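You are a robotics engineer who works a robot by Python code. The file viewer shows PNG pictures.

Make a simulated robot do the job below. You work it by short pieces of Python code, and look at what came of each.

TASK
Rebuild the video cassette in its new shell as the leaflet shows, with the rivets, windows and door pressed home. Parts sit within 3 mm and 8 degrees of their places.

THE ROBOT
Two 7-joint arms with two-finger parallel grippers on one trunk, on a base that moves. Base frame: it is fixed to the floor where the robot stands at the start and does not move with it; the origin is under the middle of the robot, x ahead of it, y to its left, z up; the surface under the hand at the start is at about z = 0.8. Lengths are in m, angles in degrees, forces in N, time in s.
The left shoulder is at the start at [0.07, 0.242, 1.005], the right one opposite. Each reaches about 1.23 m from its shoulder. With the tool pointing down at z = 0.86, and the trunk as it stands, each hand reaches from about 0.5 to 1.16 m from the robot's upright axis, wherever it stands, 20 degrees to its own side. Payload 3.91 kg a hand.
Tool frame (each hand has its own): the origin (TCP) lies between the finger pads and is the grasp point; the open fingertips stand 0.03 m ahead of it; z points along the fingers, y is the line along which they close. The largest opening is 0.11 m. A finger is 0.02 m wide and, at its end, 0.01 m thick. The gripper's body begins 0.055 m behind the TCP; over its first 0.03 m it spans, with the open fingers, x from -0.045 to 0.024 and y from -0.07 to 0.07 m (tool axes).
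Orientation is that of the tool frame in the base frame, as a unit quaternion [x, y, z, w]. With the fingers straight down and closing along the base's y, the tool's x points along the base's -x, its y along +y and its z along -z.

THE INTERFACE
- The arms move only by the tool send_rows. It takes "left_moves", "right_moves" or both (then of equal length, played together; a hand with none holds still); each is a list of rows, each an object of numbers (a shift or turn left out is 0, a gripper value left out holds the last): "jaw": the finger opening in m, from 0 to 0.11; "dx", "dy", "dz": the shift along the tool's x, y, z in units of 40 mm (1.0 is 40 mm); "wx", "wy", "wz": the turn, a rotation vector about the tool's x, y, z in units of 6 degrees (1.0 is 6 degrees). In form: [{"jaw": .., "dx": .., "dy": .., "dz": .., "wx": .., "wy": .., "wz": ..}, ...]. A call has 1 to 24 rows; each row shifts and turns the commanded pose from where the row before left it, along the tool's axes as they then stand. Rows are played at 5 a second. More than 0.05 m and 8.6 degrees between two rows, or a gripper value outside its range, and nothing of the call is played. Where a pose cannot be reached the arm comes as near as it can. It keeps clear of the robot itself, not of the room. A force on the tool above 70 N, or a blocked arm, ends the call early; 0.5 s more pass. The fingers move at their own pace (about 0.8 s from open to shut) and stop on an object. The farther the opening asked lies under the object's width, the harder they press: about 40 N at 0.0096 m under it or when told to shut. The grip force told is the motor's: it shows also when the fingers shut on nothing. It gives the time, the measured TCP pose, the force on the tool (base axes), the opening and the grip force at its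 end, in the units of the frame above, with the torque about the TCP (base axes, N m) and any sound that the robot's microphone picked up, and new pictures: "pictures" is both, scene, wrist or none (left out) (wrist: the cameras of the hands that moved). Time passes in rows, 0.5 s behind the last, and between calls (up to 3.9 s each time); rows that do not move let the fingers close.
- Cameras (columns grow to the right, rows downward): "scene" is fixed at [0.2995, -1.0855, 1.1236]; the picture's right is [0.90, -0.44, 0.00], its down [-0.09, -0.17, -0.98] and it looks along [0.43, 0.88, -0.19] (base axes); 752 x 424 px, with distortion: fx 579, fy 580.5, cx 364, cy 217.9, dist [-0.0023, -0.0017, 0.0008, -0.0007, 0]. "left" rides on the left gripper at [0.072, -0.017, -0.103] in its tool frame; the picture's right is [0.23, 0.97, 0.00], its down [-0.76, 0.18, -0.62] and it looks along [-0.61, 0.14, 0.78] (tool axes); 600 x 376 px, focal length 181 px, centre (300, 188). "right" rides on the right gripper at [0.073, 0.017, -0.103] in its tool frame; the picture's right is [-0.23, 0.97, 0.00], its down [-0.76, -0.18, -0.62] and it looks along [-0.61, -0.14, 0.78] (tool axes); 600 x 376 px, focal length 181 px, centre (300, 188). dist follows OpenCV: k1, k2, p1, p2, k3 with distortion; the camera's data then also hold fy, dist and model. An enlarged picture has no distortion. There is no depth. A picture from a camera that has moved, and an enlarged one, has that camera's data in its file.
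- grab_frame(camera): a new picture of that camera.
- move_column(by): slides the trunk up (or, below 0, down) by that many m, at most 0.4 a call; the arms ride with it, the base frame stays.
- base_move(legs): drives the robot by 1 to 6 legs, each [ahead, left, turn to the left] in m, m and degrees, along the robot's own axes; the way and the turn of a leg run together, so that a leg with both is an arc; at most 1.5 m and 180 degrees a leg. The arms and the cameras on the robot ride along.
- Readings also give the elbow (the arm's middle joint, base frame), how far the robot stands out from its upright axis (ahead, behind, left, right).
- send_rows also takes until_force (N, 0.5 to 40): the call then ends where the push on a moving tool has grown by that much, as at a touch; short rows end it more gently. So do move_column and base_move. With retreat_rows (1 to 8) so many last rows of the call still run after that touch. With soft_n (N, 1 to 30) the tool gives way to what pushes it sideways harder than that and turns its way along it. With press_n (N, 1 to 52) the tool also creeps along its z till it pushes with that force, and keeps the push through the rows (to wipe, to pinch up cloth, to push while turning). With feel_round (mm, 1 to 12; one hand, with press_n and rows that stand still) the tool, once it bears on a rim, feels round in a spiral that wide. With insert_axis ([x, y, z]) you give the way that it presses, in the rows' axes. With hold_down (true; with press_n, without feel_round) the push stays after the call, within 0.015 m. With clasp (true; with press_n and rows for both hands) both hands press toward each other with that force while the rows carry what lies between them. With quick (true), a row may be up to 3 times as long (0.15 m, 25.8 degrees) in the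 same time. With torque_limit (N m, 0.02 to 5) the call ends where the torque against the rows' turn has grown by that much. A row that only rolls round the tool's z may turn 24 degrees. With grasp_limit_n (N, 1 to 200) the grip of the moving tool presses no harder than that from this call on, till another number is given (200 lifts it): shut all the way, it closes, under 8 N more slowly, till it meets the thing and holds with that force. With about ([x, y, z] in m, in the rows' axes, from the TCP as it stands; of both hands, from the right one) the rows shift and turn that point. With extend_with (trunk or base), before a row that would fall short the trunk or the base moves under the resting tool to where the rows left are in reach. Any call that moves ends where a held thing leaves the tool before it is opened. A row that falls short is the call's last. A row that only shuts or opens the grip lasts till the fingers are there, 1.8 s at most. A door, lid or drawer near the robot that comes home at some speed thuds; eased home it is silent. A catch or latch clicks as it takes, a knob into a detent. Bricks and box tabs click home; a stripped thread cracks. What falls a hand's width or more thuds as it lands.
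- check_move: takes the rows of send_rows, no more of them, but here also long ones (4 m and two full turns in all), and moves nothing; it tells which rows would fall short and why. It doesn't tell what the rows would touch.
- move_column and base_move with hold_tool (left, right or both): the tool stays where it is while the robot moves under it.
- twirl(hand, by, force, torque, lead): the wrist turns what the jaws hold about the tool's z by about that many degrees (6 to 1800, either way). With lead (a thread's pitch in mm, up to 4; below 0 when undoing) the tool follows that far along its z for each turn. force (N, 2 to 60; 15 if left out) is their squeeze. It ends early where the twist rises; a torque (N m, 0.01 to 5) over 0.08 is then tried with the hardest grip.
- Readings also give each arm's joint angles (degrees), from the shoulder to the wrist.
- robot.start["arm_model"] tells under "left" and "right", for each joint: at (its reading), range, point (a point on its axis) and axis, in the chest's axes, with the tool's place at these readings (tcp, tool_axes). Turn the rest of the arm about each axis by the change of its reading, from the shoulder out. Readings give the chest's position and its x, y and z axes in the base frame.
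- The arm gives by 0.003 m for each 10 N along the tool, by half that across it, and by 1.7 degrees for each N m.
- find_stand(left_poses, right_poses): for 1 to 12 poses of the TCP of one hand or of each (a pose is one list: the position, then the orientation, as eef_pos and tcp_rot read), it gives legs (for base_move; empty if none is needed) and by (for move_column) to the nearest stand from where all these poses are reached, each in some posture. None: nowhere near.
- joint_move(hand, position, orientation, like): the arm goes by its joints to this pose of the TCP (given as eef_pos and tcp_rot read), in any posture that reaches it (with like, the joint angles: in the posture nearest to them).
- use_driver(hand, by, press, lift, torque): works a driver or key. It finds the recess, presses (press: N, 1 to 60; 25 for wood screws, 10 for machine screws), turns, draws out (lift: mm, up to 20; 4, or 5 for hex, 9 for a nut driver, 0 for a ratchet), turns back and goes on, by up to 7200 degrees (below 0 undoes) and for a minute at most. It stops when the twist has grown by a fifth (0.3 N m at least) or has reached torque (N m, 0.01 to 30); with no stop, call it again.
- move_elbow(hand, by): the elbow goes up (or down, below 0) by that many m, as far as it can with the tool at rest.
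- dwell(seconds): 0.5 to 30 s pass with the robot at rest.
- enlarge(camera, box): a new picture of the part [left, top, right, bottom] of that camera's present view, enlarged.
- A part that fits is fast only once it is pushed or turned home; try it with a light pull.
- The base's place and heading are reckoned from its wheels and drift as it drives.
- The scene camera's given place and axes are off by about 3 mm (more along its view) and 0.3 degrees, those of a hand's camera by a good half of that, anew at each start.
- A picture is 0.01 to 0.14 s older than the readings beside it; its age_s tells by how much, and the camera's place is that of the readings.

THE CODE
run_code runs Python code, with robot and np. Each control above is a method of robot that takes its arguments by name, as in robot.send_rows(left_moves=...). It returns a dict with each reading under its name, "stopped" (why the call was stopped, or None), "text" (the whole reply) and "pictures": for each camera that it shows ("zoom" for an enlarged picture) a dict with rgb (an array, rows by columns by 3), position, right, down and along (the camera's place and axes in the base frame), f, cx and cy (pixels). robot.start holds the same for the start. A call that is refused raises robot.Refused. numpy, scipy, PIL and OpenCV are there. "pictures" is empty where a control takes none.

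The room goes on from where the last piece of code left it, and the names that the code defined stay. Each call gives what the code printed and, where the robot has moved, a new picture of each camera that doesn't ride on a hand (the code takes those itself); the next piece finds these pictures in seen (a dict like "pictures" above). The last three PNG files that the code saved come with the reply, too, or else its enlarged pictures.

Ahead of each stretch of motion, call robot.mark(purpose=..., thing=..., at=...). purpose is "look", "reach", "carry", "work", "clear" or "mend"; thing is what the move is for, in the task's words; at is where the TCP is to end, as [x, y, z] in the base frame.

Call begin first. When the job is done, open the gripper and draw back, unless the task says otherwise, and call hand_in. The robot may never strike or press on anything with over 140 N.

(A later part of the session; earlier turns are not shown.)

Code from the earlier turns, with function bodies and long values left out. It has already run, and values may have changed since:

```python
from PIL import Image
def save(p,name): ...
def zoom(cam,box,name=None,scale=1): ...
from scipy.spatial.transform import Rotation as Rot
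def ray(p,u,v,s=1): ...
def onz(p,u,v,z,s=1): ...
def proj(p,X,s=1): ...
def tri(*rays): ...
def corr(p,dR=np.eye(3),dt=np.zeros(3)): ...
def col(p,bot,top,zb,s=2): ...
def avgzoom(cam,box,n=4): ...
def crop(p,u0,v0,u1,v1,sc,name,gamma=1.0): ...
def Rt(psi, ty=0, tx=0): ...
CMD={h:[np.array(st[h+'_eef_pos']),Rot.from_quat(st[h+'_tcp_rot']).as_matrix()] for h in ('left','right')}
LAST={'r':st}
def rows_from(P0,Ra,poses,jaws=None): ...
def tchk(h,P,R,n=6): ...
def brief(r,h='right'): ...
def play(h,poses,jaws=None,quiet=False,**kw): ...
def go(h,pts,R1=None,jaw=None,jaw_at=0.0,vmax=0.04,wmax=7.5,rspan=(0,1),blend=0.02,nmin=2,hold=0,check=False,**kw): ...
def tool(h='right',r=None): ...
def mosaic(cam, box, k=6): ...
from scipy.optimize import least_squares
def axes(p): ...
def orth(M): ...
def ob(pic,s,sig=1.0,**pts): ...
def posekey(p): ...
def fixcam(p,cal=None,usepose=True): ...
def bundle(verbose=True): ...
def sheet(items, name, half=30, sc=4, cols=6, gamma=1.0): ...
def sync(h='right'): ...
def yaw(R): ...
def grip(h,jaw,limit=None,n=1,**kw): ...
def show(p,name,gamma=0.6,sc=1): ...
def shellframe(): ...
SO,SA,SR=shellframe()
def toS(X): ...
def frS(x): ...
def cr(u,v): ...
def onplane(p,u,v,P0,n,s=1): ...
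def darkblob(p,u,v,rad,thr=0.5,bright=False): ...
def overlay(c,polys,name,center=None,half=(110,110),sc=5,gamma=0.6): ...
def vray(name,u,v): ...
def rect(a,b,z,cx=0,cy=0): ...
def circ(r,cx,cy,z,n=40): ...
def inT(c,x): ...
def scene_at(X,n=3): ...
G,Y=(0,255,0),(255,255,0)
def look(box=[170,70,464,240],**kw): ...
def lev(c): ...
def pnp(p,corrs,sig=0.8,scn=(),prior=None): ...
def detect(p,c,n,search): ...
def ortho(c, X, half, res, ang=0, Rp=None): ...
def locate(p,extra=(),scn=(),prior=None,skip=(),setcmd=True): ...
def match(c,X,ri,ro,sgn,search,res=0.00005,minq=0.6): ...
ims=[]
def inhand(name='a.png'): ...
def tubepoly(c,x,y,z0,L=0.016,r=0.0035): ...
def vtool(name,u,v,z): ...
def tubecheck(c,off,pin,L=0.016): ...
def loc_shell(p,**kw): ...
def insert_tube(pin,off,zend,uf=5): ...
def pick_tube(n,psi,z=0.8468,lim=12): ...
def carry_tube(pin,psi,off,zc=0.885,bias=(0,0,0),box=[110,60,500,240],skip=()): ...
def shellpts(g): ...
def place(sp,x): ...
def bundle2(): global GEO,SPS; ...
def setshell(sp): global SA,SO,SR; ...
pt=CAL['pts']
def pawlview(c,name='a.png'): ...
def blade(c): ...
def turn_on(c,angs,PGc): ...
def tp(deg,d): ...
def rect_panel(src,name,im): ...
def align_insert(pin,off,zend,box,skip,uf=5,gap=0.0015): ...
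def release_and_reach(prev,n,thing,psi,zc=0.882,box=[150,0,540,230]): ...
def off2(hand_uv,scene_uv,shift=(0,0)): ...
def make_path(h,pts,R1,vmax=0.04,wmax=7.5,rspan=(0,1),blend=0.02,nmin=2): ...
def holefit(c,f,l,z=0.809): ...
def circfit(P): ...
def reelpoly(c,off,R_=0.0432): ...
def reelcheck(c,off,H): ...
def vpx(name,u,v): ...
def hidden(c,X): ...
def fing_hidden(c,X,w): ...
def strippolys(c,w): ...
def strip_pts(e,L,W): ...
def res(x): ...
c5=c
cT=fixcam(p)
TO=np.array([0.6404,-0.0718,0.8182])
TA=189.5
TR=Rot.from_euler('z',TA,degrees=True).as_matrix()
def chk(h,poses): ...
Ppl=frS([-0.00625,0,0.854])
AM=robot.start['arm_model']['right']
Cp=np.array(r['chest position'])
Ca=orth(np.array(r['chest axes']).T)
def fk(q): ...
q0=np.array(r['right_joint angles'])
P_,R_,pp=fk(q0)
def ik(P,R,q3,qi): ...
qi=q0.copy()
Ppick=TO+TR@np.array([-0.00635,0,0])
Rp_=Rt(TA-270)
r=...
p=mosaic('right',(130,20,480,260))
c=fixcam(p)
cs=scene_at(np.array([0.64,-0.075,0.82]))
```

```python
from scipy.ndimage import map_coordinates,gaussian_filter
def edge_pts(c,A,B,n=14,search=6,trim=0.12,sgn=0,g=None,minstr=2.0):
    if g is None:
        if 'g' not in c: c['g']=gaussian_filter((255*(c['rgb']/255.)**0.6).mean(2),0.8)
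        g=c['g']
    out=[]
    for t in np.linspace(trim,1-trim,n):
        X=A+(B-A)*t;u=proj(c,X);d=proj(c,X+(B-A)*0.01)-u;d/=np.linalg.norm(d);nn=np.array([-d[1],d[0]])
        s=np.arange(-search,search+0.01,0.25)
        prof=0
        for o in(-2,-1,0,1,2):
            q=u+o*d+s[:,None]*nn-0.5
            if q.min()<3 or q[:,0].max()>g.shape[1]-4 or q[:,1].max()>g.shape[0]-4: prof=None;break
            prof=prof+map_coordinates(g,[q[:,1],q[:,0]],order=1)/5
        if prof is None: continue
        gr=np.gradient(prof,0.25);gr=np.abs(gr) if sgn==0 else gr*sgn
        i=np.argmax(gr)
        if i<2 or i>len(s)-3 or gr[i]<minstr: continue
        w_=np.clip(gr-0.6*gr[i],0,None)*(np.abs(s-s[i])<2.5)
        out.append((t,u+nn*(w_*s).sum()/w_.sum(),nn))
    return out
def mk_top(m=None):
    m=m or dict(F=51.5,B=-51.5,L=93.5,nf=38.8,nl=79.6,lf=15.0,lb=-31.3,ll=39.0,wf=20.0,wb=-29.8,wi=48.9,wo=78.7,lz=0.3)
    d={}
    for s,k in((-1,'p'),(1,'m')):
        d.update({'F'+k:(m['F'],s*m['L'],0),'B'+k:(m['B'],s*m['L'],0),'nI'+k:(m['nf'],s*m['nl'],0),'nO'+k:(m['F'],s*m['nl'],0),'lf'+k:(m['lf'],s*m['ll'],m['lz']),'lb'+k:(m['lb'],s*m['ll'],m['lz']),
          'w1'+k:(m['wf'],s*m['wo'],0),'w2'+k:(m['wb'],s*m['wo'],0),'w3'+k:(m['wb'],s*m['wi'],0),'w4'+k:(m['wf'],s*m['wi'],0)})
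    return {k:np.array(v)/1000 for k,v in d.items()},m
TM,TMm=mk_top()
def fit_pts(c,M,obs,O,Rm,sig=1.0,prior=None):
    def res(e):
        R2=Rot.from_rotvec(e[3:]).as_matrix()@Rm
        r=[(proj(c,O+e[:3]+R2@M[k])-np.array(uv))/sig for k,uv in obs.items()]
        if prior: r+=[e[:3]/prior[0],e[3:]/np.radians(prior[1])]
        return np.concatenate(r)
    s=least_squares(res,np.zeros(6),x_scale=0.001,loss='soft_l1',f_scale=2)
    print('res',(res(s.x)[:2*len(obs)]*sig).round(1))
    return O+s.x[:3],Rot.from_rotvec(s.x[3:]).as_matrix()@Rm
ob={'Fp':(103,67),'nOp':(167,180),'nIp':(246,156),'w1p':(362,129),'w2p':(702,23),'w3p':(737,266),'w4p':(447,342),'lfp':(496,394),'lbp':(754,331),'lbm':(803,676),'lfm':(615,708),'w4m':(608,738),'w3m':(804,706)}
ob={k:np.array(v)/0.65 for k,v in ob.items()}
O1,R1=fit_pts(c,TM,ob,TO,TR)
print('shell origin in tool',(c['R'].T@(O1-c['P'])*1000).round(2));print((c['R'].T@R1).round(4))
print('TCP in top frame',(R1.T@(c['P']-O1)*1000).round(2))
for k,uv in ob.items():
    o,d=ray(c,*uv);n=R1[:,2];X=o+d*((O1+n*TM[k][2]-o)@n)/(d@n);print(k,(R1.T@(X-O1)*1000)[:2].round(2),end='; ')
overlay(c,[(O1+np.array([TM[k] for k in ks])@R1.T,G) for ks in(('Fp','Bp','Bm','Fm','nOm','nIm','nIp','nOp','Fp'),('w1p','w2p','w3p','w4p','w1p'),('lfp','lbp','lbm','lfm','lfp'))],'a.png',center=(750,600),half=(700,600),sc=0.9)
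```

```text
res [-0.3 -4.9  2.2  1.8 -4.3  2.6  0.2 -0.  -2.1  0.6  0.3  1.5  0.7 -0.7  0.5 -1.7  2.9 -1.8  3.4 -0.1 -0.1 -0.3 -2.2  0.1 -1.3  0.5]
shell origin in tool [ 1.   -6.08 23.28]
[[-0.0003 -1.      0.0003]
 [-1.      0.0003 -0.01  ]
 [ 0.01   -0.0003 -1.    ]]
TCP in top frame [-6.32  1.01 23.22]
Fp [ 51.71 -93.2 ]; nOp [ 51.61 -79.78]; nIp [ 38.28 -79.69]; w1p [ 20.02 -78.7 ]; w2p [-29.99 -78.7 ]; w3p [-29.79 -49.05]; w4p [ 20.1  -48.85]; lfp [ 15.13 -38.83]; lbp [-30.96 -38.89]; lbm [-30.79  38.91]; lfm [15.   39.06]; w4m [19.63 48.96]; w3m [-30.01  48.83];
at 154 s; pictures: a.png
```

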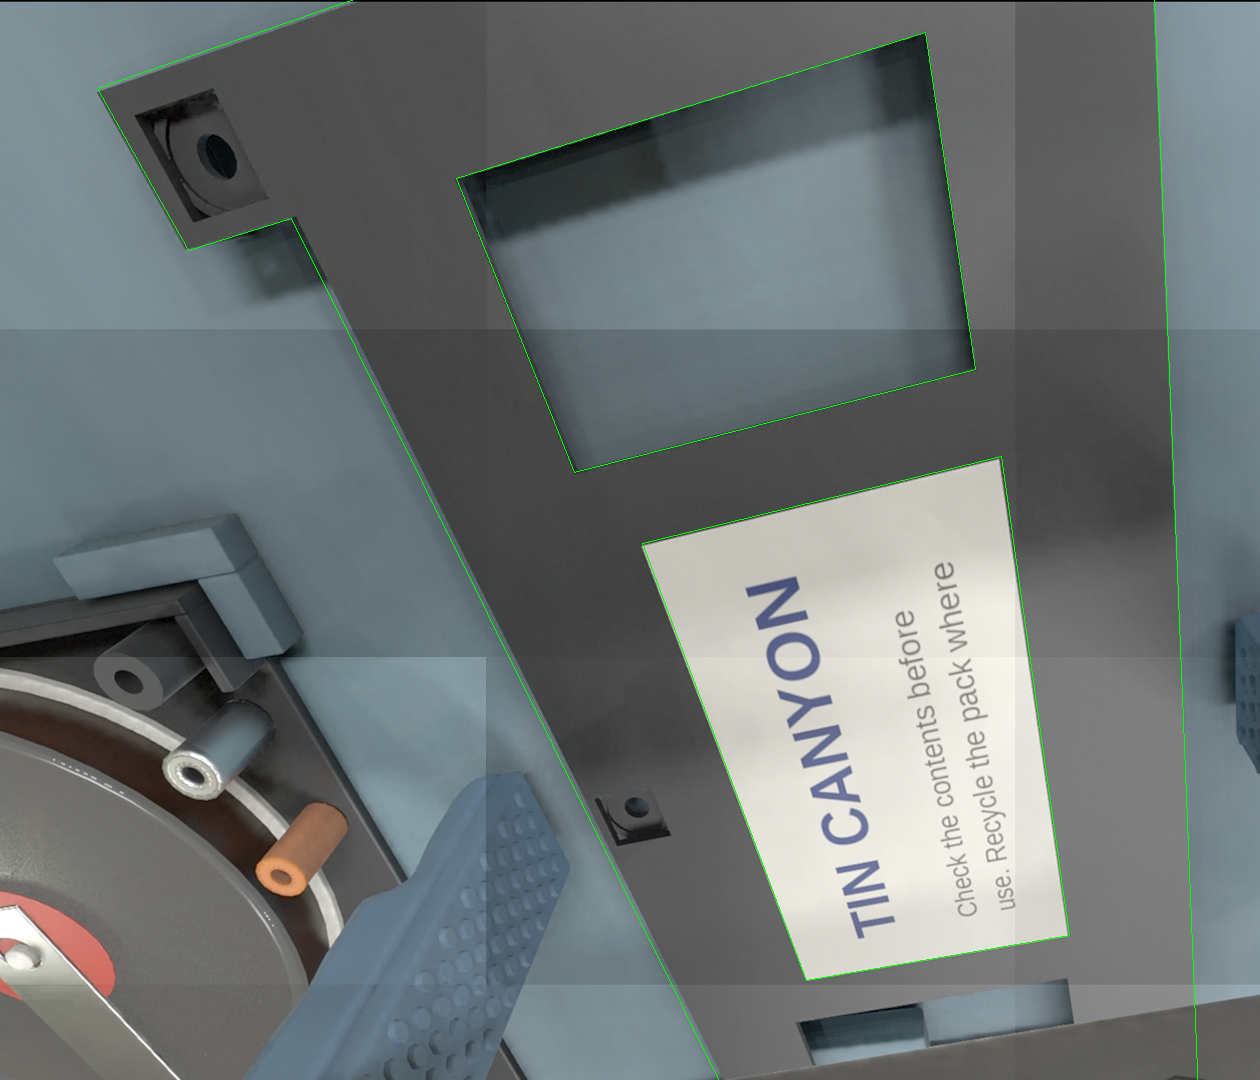

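```python
TMm.update(nf=38.35,lb=-31.0,wb=-29.95,L=93.3,nl=79.75,F=51.6,B=-51.6);TM,_=mk_top(TMm)
# true pose from the shell
Rtrue=TR@(R1.T@c['R']);Ptrue=TO+TR@(R1.T@(c['P']-O1));CMD['right']=[Ptrue,Rtrue]
Pg=TO+TR@np.array([-0.0066,0.0005,0.0227])
r=play('right',[(Pg,Rp_)],[0.096],quiet=True)
r=grip('right',0.0,limit=22,n=2)
robot.mark(purpose='carry',thing='top shell',at=frS([-0.0066,0,0.8535]).round(4).tolist())
r=play('right',[(Pg+[0,0,d],Rp_) for d in (0.002,0.007,0.016,0.028,0.04)])
p=mosaic('right',(130,0,480,240));pT2=p
c=fixcam(p)
show(p,'a.png',sc=0.65)
cs=scene_at(np.array([0.64,-0.075,0.85]));show(cs,'b.png',sc=2)
```

```text
t 155.8 stopped None pos [ 0.6449 -0.0716  0.844 ] err mm [-2.1 -0.4  3.1] rot err [-0.24 -0.1  -0.09] F [0.1, 0.8, 0.6] w 0.0889 gf 19.2
   joints [99.1, 39.1, -95.3, 119.2, -84.4, 87.1, -19.9] elbow [0.5078, -0.5561, 1.0618] chest [0.0107, -0.0011, 0.9948]
   >> right joints allow a turn about the tool's z of [190.0, -150.0]
   >> right_mean force [0.04, -0.05, 0.33]
   >> right joints allow a turn about the tool's z of [190.0, -150.0]
t 157.2 stopped None pos [ 0.644  -0.0716  0.883 ] err mm [-3.  -0.4  2.1] rot err [-0.24 -0.1  -0.09] F [0.4, -0.8, 0.1] w 0.0889 gf 20.0
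   joints [101.3, 39.0, -93.1, 118.7, -81.2, 89.4, -20.1] elbow [0.504, -0.5575, 1.0777] chest [0.0105, -0.0011, 0.9948]
   >> right joints allow a turn about the tool's z of [190.0, -150.0]
   >> right joints allow a turn about the tool's z of [190.0, -150.0]
at 157 s; pictures: scene, a.png, b.png
```

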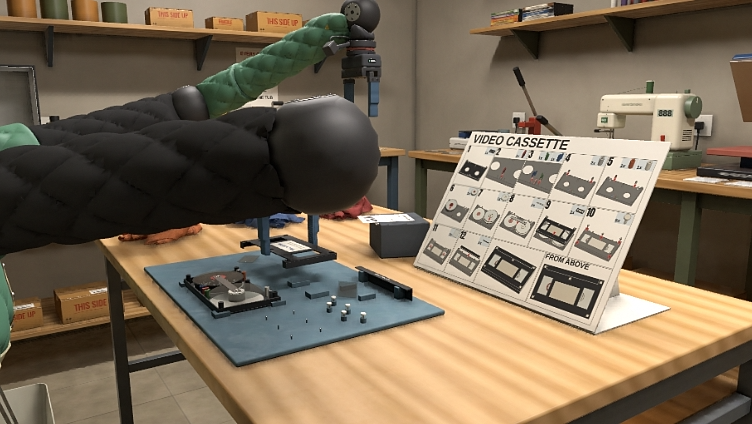

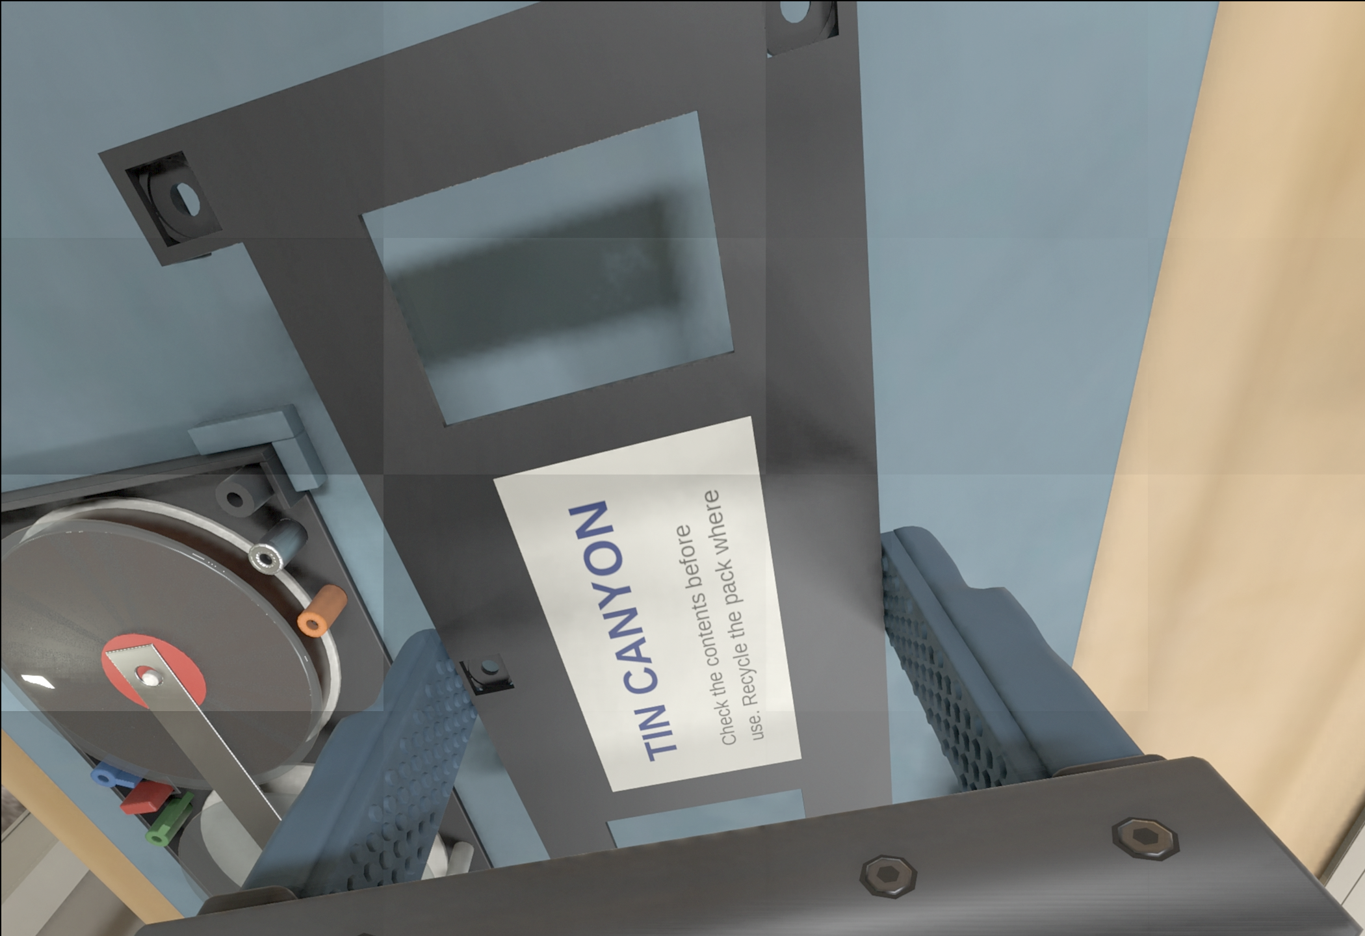

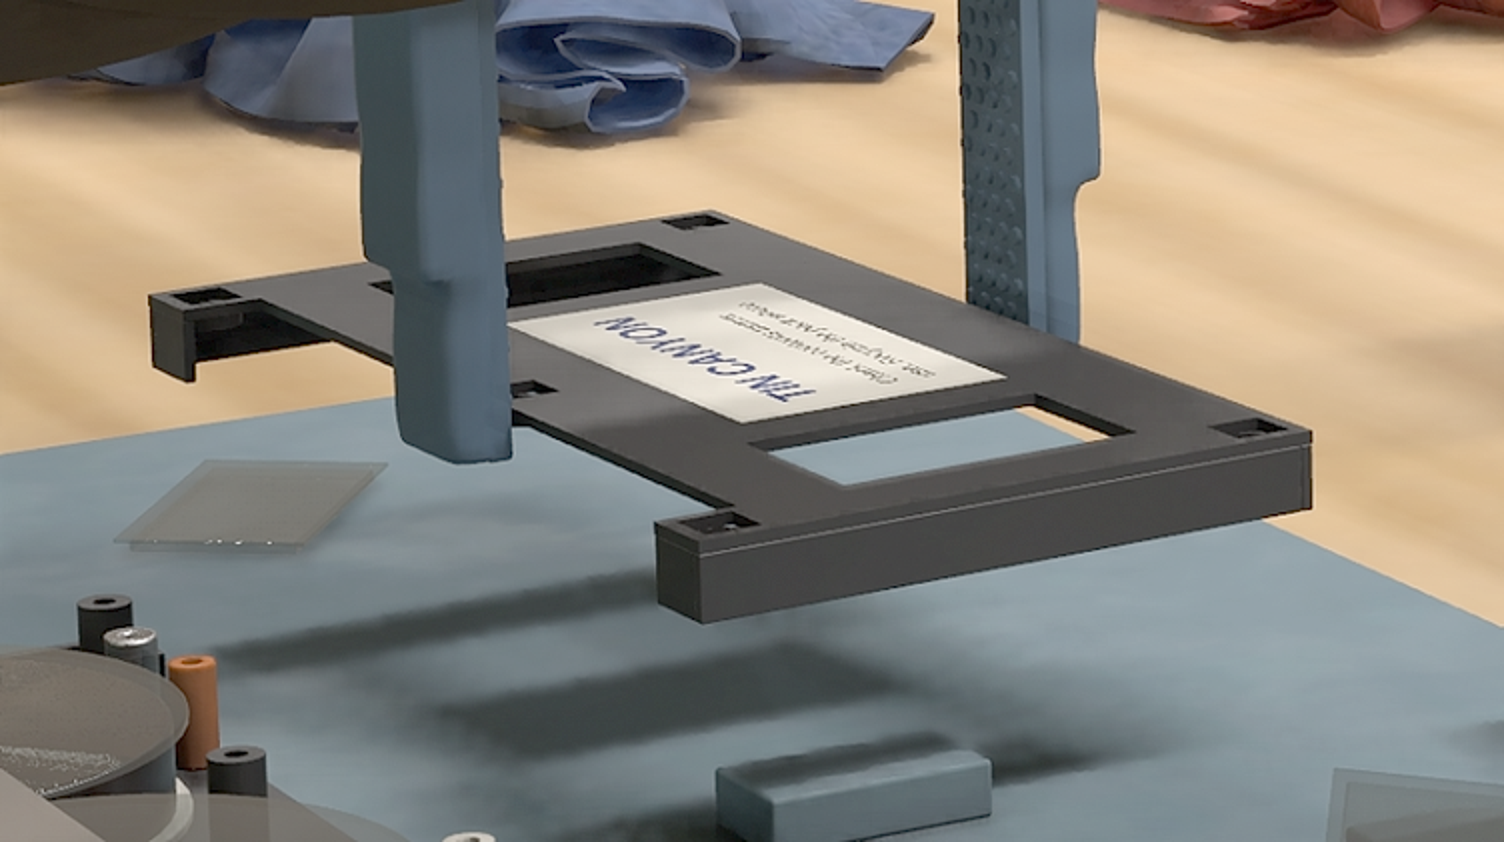

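```python
TSEG=[('Fp','Bp'),('Bp','Bm'),('nIp','nIm'),('nOp','Fp'),('nOp','nIp'),('w1p','w2p'),('w2p','w3p'),('w3p','w4p'),('w4p','w1p'),('lfp','lbp'),('lbp','lbm'),('lbm','lfm'),('lfm','lfp'),('w4m','w3m')]
def fit_edges(c,M,segs,O,Rm,searches=(10,4,3),prior=None,verbose=True,sig=0.6):
    for sr in searches:
        ob=[]
        for sg in segs:
            a,b=sg[:2];A=O+Rm@M[a];B=O+Rm@M[b]
            n=int(np.clip(np.linalg.norm(M[a]-M[b])/0.004,4,20))
            for t,uv,nn in edge_pts(c,A,B,n=n,search=sr,sgn=sg[2] if len(sg)>2 else 0): ob.append((M[a]+(M[b]-M[a])*t,uv,nn,a+b))
        Xs=np.array([o[0] for o in ob]);U=np.array([o[1] for o in ob]);N=np.array([o[2] for o in ob])
        def res(e):
            R2=Rot.from_rotvec(e[3:]).as_matrix()@Rm
            r=((proj(c,O+e[:3]+Xs@R2.T)-U)*N).sum(1)/sig
            if prior is not None: r=np.r_[r,(O+e[:3]-prior[0])/prior[2],Rot.from_matrix(R2@prior[1].T).as_rotvec()/np.radians(prior[3])]
            return r
        s=least_squares(res,np.zeros(6),x_scale=0.001,loss='cauchy',f_scale=1.5)
        rr=res(s.x)[:len(ob)]*sig
        O=O+s.x[:3];Rm=Rot.from_rotvec(s.x[3:]).as_matrix()@Rm
    if verbose: print('edges',len(ob),{k:round(float(np.median([r_ for r_,o in zip(rr,ob) if o[3]==k])),1) for k in dict.fromkeys(o[3] for o in ob)})
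    return O,Rm
ob={'Fp':(98,153),'nOp':(162,266),'nIp':(243,242),'w1p':(361,214),'w2p':(698,111),'w3p':(734,351),'w4p':(445,425),'lfp':(494,479),'lbp':(751,416),'lbm':(801,758),'lfm':(613,792)}
ob={k:np.array(v)/0.65 for k,v in ob.items()}
O2,R2=fit_pts(c,TM,ob,TO+[0,0,0.04],TR)
O2,R2=fit_edges(c,TM,TSEG,O2,R2,(5,3))
tT=c['R'].T@(O2-c['P']);RT=c['R'].T@R2
print('in tool',(tT*1000).round(2),RT.round(4))
ZT=0.8308
Rpl=SR@RT.T;Ppl=frS([0,0,ZT])-Rpl@tT
print(Ppl,yaw(Rpl),Rpl[:,2])
P0,Ra=CMD['right'];n=24
poses=[]
dyaw=((yaw(Rpl)-yaw(Ra))%360)-360;print('dyaw',dyaw)
Rres=Rot.from_matrix(Rpl@(Rot.from_euler('z',dyaw,degrees=True).as_matrix()@Ra).T).as_rotvec()
wts=np.r_[0.5,np.ones(n-3),0.8,0.4];ts=np.cumsum(wts)/wts.sum()
for t in ts:
    s_=t*t*(3-2*t)
    P=P0*(1-s_)+(Ppl+[0,0,0.02])*s_+np.array([0,0,0.008*np.sin(np.pi*t)])
    poses.append((P,Rot.from_rotvec(Rres*t).as_matrix()@Rot.from_euler('z',dyaw*t,degrees=True).as_matrix()@Ra))
print(np.diff(np.r_[0,ts]).max()*dyaw,chk('right',poses))
overlay(c,[(O2+np.array([TM[k] for k in ks])@R2.T,G) for ks in(('Fp','Bp','Bm','Fm','nOm','nIm','nIp','nOp','Fp'),('w1p','w2p','w3p','w4p','w1p'),('lfp','lbp','lbm','lfm','lfp'))],'a.png',center=(750,650),half=(700,650),sc=0.7)
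if abs(dyaw+183)<3:
    r=play('right',poses)
    p=mosaic('right',(100,0,500,240));pT3=p
    c=fixcam(p)
    show(p,'a.png',sc=0.6)
    cs=scene_at(np.array([0.522,-0.19,0.83]));show(cs,'b.png',sc=2)
```

```text
res [ 0.8 -1.3  0.9  0.4 -1.6 -0.4 -1.7  1.9  0.5  0.6  1.2  0.4 -0.1  2.5 -0.1 -2.2 -0.3 -3.1  0.4 -0.2 -0.5  0.2]
edges 137 {'FpBp': -0.2, 'BpBm': -0.3, 'nIpnIm': 0.1, 'nOpFp': 0.3, 'nOpnIp': -1.0, 'w1pw2p': 0.2, 'w2pw3p': 0.2, 'w3pw4p': -0.7, 'lfplbp': -2.6, 'lbplbm': 0.3, 'lbmlfm': 0.4, 'lfmlfp': 0.3, 'w4mw3m': 0.4}
in tool [ 0.25 -6.82 22.57] [[-0.0012 -1.      0.0086]
 [-0.9999  0.0013  0.0106]
 [-0.0106 -0.0086 -0.9999]]
[ 0.5074 -0.1379  0.8534] 96.25057356322037 [-0.0096 -0.0097 -0.9999]
dyaw -183.24942643677963
-8.072661957567385 every row is in reach
t 162.5 stopped None pos [ 0.5078 -0.1387  0.8749] err mm [ 0.4 -0.8  1.5] rot err [-0.1  -0.42  0.33] F [-0.9, 0.2, -0.6] w 0.0889 gf 19.5
   joints [112.9, 49.0, -104.0, 137.7, -77.9, 82.2, 169.5] elbow [0.4258, -0.6262, 1.1377] chest [0.0106, -0.001, 0.9962]
   >> right joints allow a turn about the tool's z of [0.0, -340.0]
   >> right joints allow a turn about the tool's z of [0.0, -340.0]
at 162 s; pictures: scene, a.png, b.png
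```

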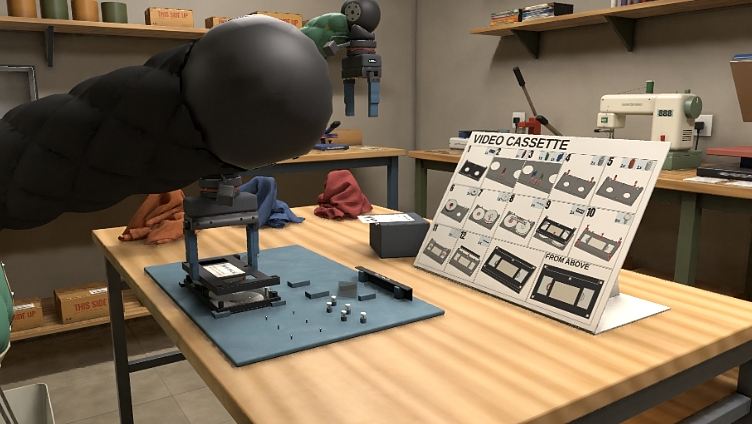

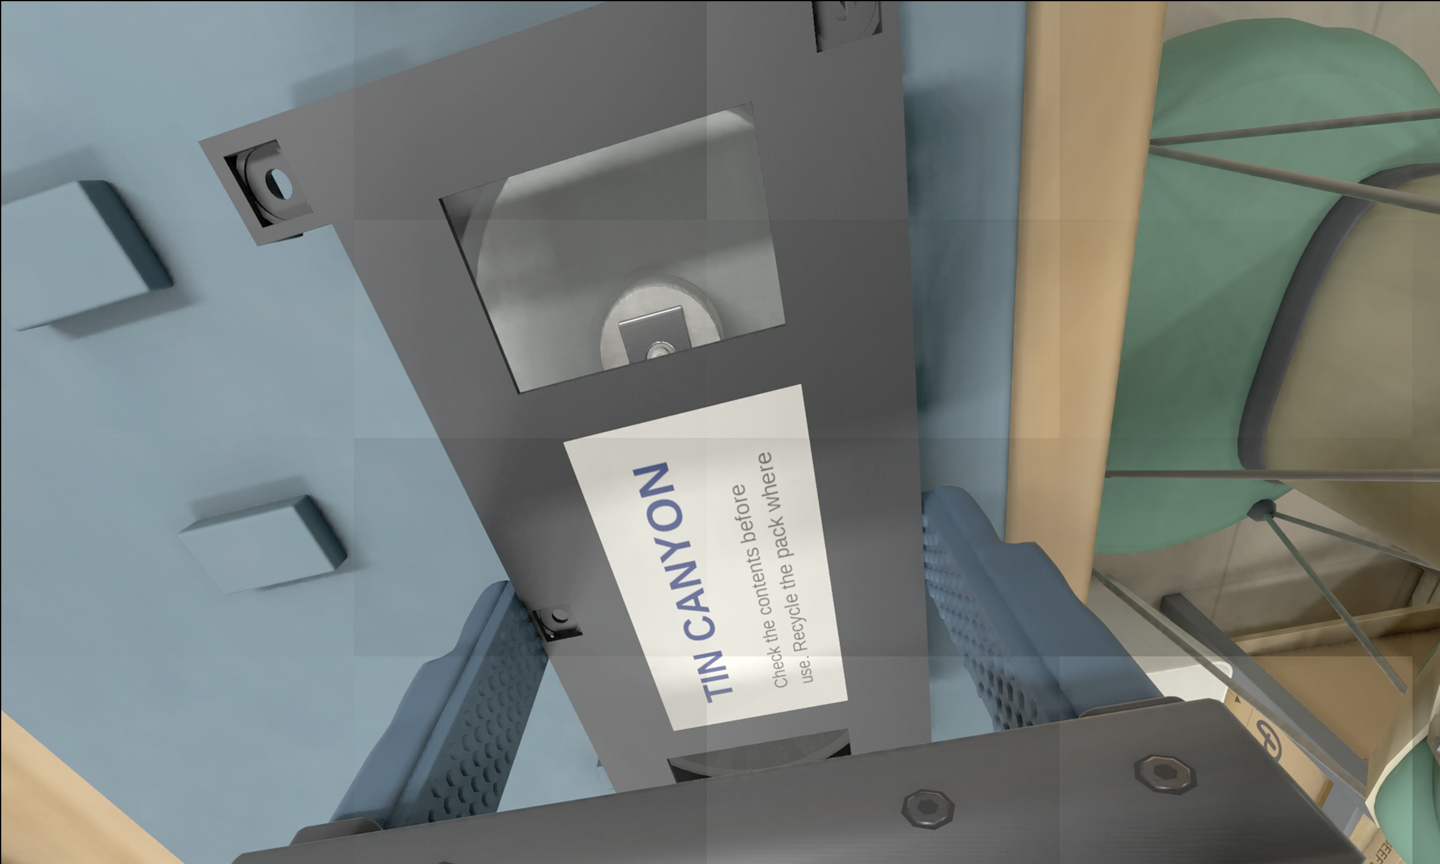

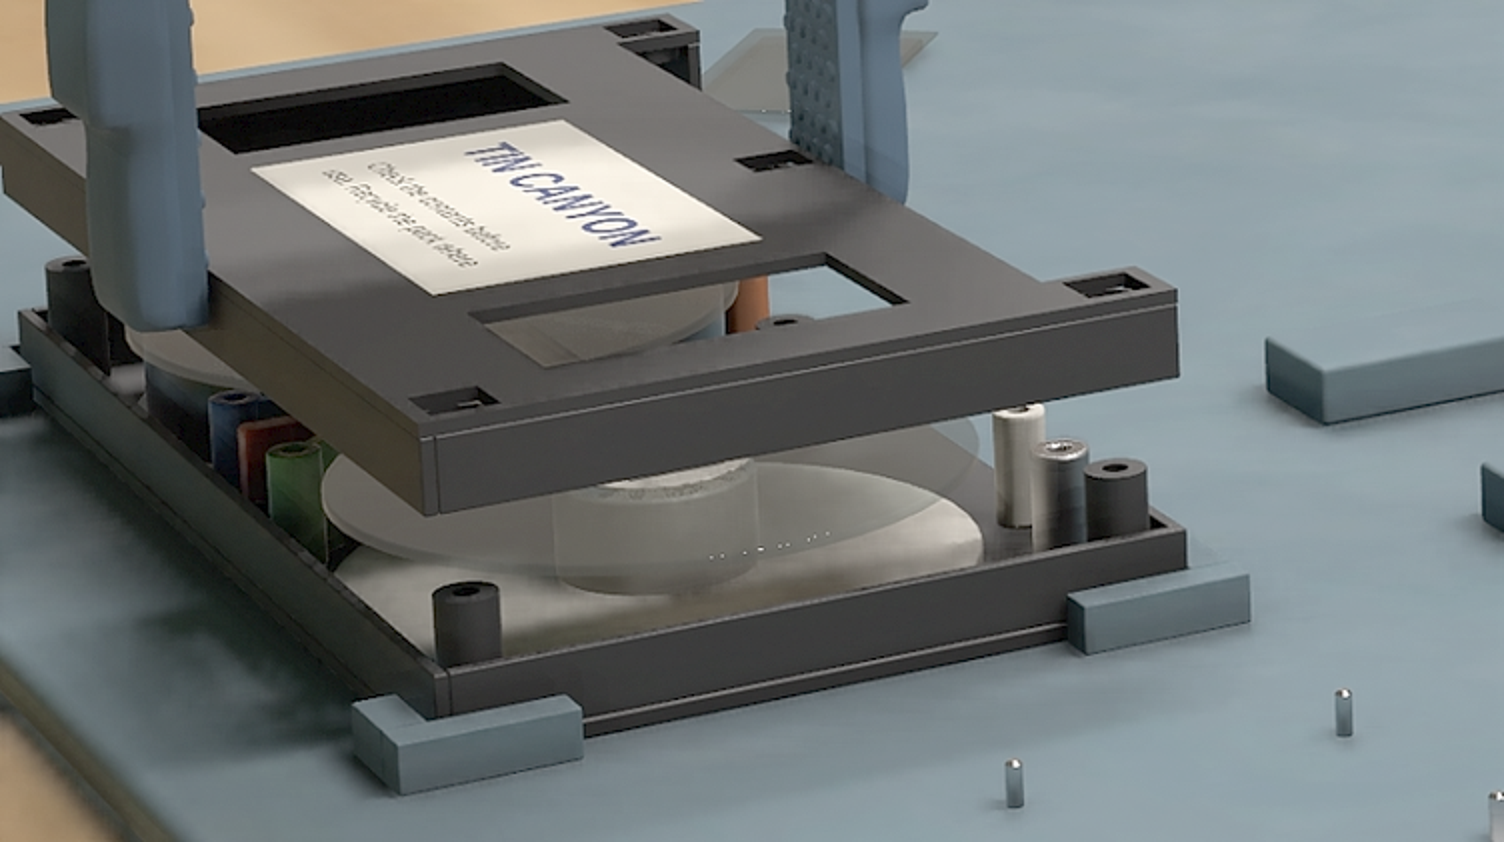

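```python
cT3=c;cs3=cs
O3,R3=fit_edges(c,TM,TSEG,c['P']+c['R']@tT,c['R']@RT,(5,3))
print('in tool',(c['R'].T@(O3-c['P'])*1000).round(2),(c['R'].T@R3).round(4))
print('by reading',(toS(O3)*1000).round(2),Rot.from_matrix(SR.T@R3).as_rotvec(degrees=True).round(2))
e0=frS([-0.0045,-0.0535,0.826])
overlay(c5,[],'a.png',center=proj(c5,frS([-0.0045,-0.048,0.826])),half=(80,70),sc=7)
overlay(c,[],'c.png',center=proj(c,frS([-0.0045,-0.05,0.826])),half=(130,100),sc=4.5)
csA=scene_at(np.array([0.522,-0.19,0.83]),n=6)
csB=scene_at(np.array([0.48,-0.10,0.835]),n=6)
def top_polys(O,Rm,h=0.0118):
    out=[(O+np.array([TM[k] for k in ks])@Rm.T,G) for ks in(('Fp','Bp','Bm','Fm','nOm','nIm','nIp','nOp','Fp'),('w1p','w2p','w3p','w4p','w1p'),('w1m','w2m','w3m','w4m','w1m'),('lfp','lbp','lbm','lfm','lfp'))]
    out.append((O+(np.array([TM[k] for k in ('Fp','Bp','Bm')])-[0,0,h])@Rm.T,G))
    return out
low=[(np.array([frS([f,l,0.819]) for f,l in((0.0516,-0.0933),(-0.0516,-0.0933),(-0.0516,0.0933))]),Y)]+[(circ(0.0044,*pt[k]),Y) for k in('bBL','bBR','bFR')]
overlay(csA,top_polys(O3,R3)+low,'b.png',center=(376,210),half=(376,210),sc=2.2)
```

```text
edges 143 {'FpBp': 0.0, 'BpBm': -0.7, 'nIpnIm': 0.8, 'nOpFp': -0.1, 'nOpnIp': -0.9, 'w1pw2p': -0.0, 'w2pw3p': -0.2, 'w3pw4p': -1.9, 'w4pw1p': -0.0, 'lfplbp': -2.1, 'lbplbm': 0.4, 'lbmlfm': 0.1, 'lfmlfp': 0.1, 'w4mw3m': 0.0}
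in tool [ 0.19 -6.84 22.5 ] [[-0.0011 -1.      0.0054]
 [-1.      0.0011  0.0059]
 [-0.0059 -0.0054 -1.    ]]
by reading [ -2.45  -1.27 850.84] [-0.47 -0.13  0.33]
at 162 s; pictures: a.png, c.png, b.png
```

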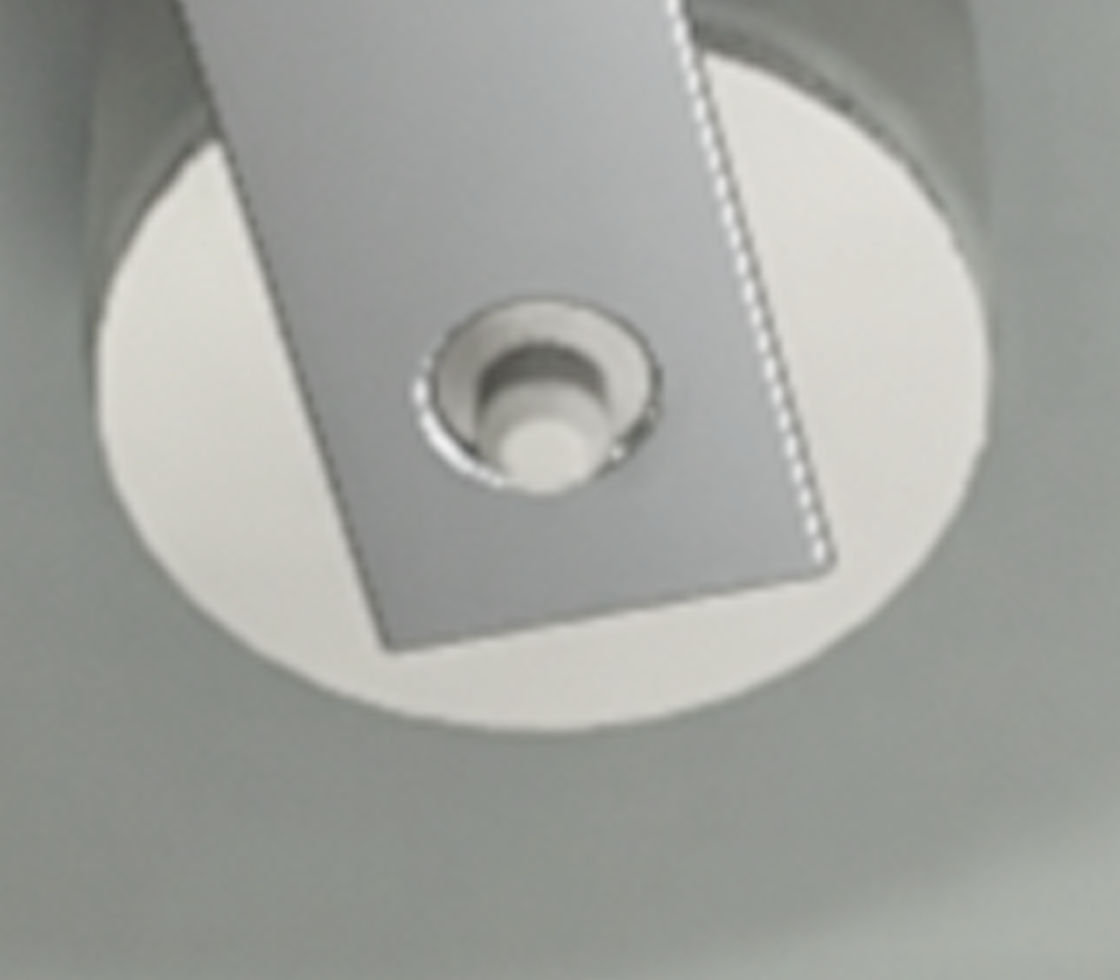

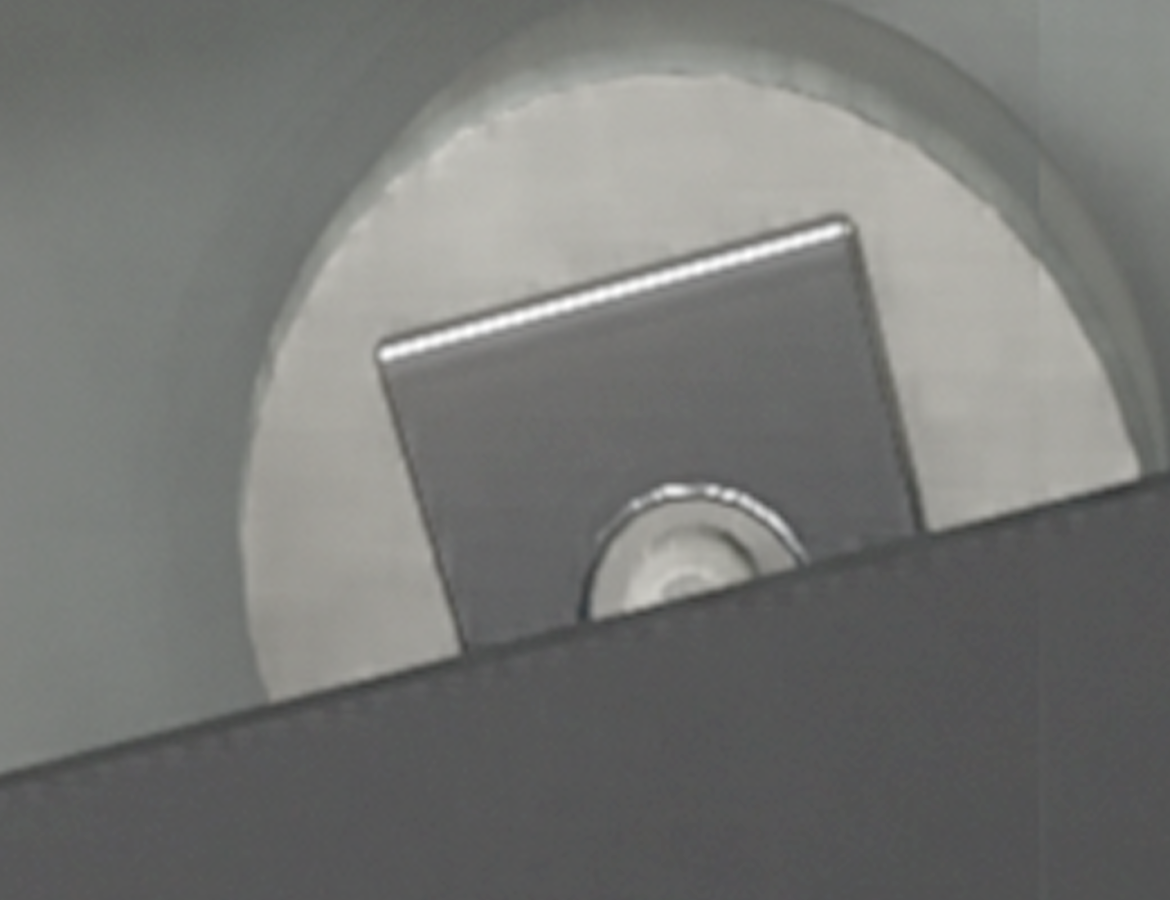

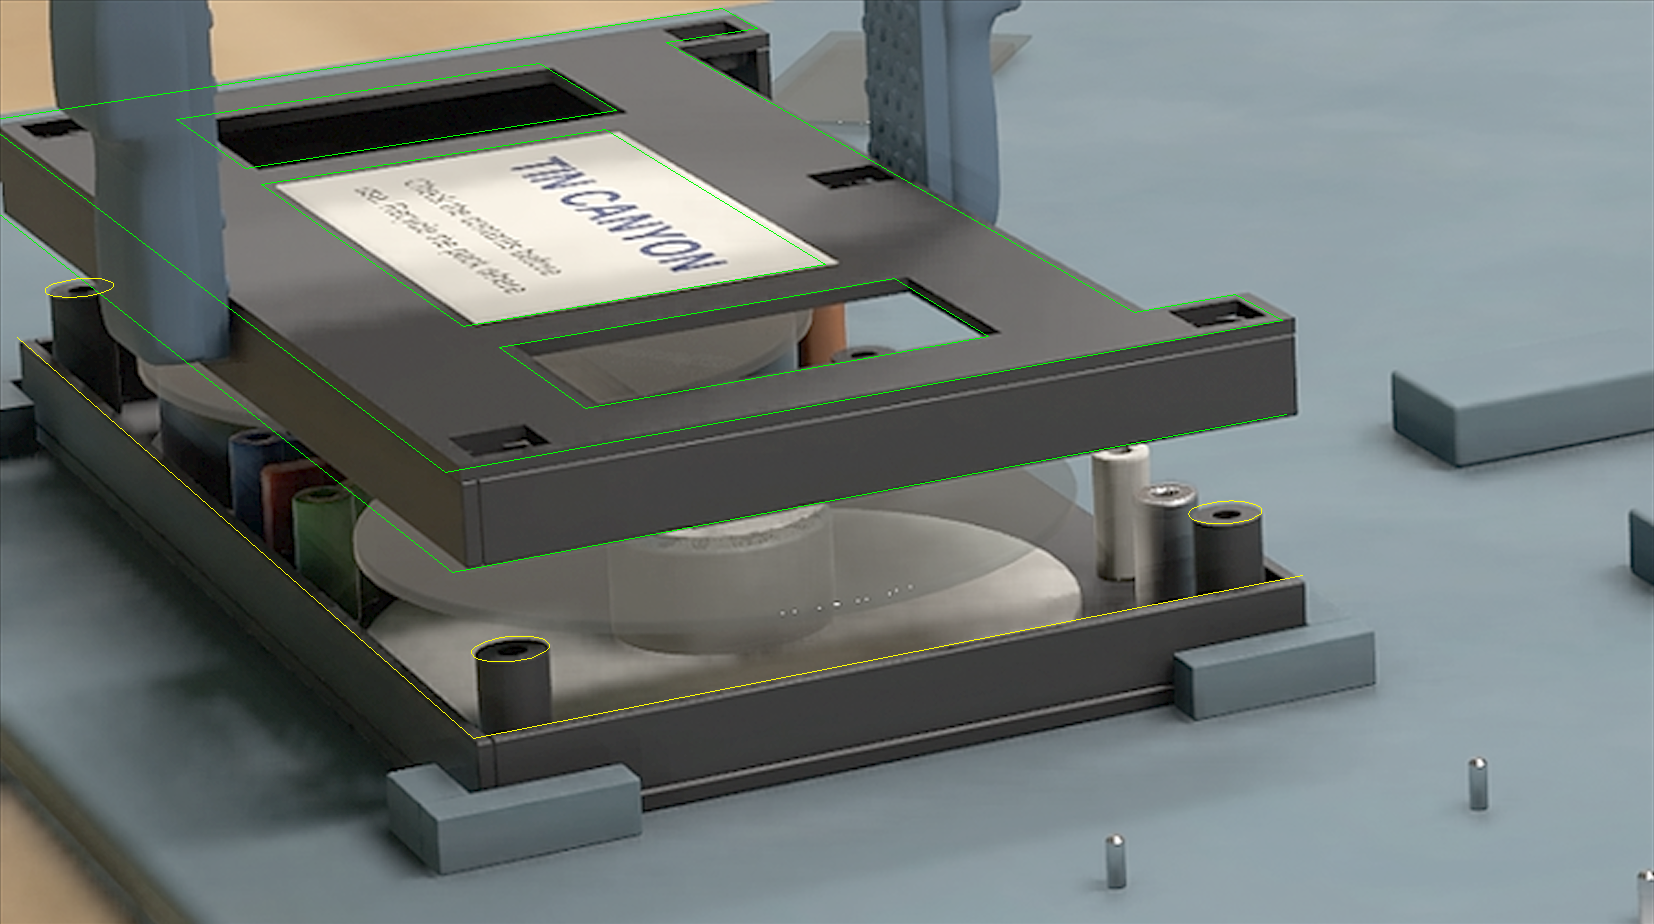

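```python
SC1=onz(c5,*vpx('a.png',385,655),0.8261);SC2=onz(c5,*vpx('a.png',835,568),0.8261)
print((toS(SC1)*1000).round(2),(toS(SC2)*1000).round(2))
uS1,uS2=vpx('c.png',852,214),vpx('c.png',375,346)
tT=(tT+cT3['R'].T@(O3-cT3['P']))/2;RT=orth(RT+cT3['R'].T@R3)
for k in list(TM): TM[k+'_']=TM[k]-np.array([0,0,0.0118])
SSEG=[('lfp','lbp'),('lbp','lbm'),('lbm','lfm'),('lfm','lfp'),('Fp','Fp_'),('Fp','nOp'),('nIp','nIm'),('Fm','Bm'),('w1m','w2m'),('w4m','w1m'),('w1p','w2p')]
def joint_top(cH,csL,O,Rm,hobs,searches=(9,4,3),segs=SSEG):
    # cH: hand picture (reading pose); top pose in that picture's frame Oh,Rh
    Oh,Rh=fit_edges(cH,TM,TSEG,cH['P']+cH['R']@tT,cH['R']@RT,(5,3),verbose=False)
    for sr in searches:
        ob=[]
        for cs_ in csL:
          for a,b in segs:
            n=int(np.clip(np.linalg.norm(TM[a]-TM[b])/0.004,5,20))
            for t,uv,nn in edge_pts(cs_,O+Rm@TM[a],O+Rm@TM[b],n=n,search=sr,minstr=3): ob.append((TM[a]+(TM[b]-TM[a])*t,uv,nn,a+b,cs_))
        def res(e):
            R2=Rot.from_rotvec(e[3:]).as_matrix()@Rm;O2=O+e[:3]
            r=[(proj(o[4],O2+R2@o[0])-o[1])@o[2]/1.2 for o in ob]
            for X,uv in hobs: r+=list((proj(cH,Oh+Rh@(R2.T@(X-O2)))-uv)/0.6)
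            r+=list(Rot.from_matrix(R2@Rh.T).as_rotvec()/np.radians(0.4))
            return np.array(r)
        s=least_squares(res,np.zeros(6),x_scale=0.001,loss='cauchy',f_scale=1.5)
        rr=res(s.x);O=O+s.x[:3];Rm=Rot.from_rotvec(s.x[3:]).as_matrix()@Rm
    print({k:round(1.2*float(np.median([r_ for r_,o in zip(rr,ob) if o[3]==k])),1) for k in dict.fromkeys(o[3] for o in ob)},(rr[len(ob):]).round(1))
    print('top in shell',(toS(O)*1000).round(2),'rot',Rot.from_matrix(SR.T@Rm).as_rotvec(degrees=True).round(2),'sd',(np.sqrt(np.diag(np.linalg.inv(s.jac.T@s.jac)))*[1e3,1e3,1e3,57,57,57]).round(2))
    return O,Rm
O4,R4=joint_top(cT3,[csA],O3+SR@np.array([0.0015,0,0]),R3,[(SC1,uS1),(SC2,uS2)])
O4b,R4b=joint_top(cT3,[csA],O4,R4,[])
overlay(csA,top_polys(O4,R4)+low,'b.png',center=(376,210),half=(376,210),sc=2.2)
```

```text
[-10.95 -52.98 826.1 ] [  2.82 -52.66 826.1 ]
{'lfplbp': -0.2, 'lbplbm': 0.2, 'lbmlfm': 0.2, 'lfmlfp': 0.2, 'FpFp_': -0.6, 'FpnOp': 0.2, 'nIpnIm': 0.5, 'FmBm': 0.1, 'w1mw2m': -0.0, 'w4mw1m': -0.1, 'w1pw2p': -0.1} [-2.3 -1.7 -3.3  1.  -0.8  0.2  0.3]
top in shell [ -0.26   0.05 850.12] rot [-0.79 -0.    0.44] sd [0.09 0.13 0.06 0.04 0.09 0.09]
{'lfplbp': 0.1, 'lbplbm': 0.1, 'lbmlfm': 0.0, 'lfmlfp': 0.3, 'FpFp_': -0.0, 'FpnOp': -0.2, 'nIpnIm': 0.4, 'FmBm': 0.0, 'w1mw2m': 0.0, 'w4mw1m': -0.0, 'w1pw2p': 0.1} [-1.   0.3 -0.1]
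top in shell [ -0.71  -1.01 850.48] rot [-0.83  0.06  0.3 ] sd [0.54 2.28 0.66 0.06 0.11 0.13]
at 162 s; pictures: b.png
```

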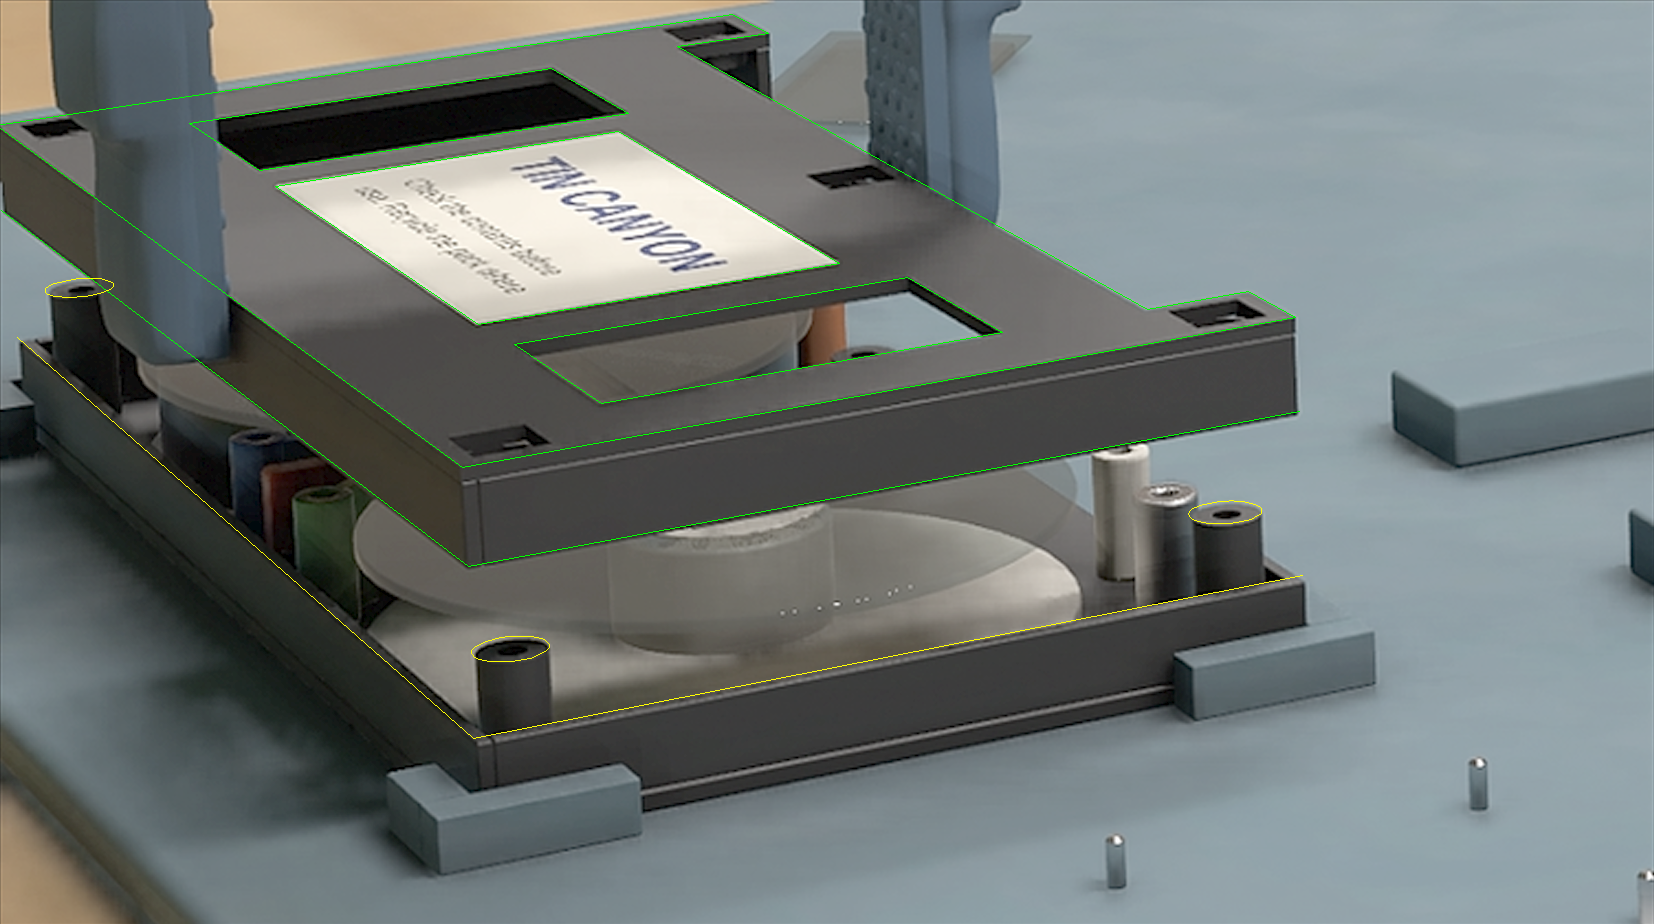

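```python
LM={'BR':(-0.0516,-0.0933,0),'FR':(0.0516,-0.0933,0),'BL':(-0.0516,0.0933,0)}
LM={k:np.array(v) for k,v in LM.items()}
for k in('bBR','bFR','bBL'):
    im=overlay(csA,[(circ(0.0017,*pt[k]),Y),(circ(0.004,*pt[k]),G)],None,center=proj(csA,pt[k]+[0,0,-0.003]),half=(40,50),sc=8,gamma=0.45)
    ims=[im] if k=='bBR' else ims+[im]
Image.fromarray(np.hstack([np.array(i) for i in ims])).save('a.png')
for k in('bBR','bFR','bBL'):
    b=match(csA,pt[k],0.0017,0.0033,-1,0.002,minq=0.4)
    print(k,None if b is None else (((b[0]-pt[k])@SR*1000).round(2),b[1],(proj(csA,b[0])-proj(csA,pt[k])).round(2)))
```

```text
bBR (array([-0.07, -0.82,  0.  ]), np.float32(0.56655043), array([0.81, 0.96]))
bFR (array([-0.21, -0.91,  0.  ]), np.float32(0.9614277), array([0.68, 1.04]))
bBL (array([-0.08, -1.24,  0.  ]), np.float32(0.6997075), array([0.95, 1.05]))
at 162 s; pictures: a.png
```

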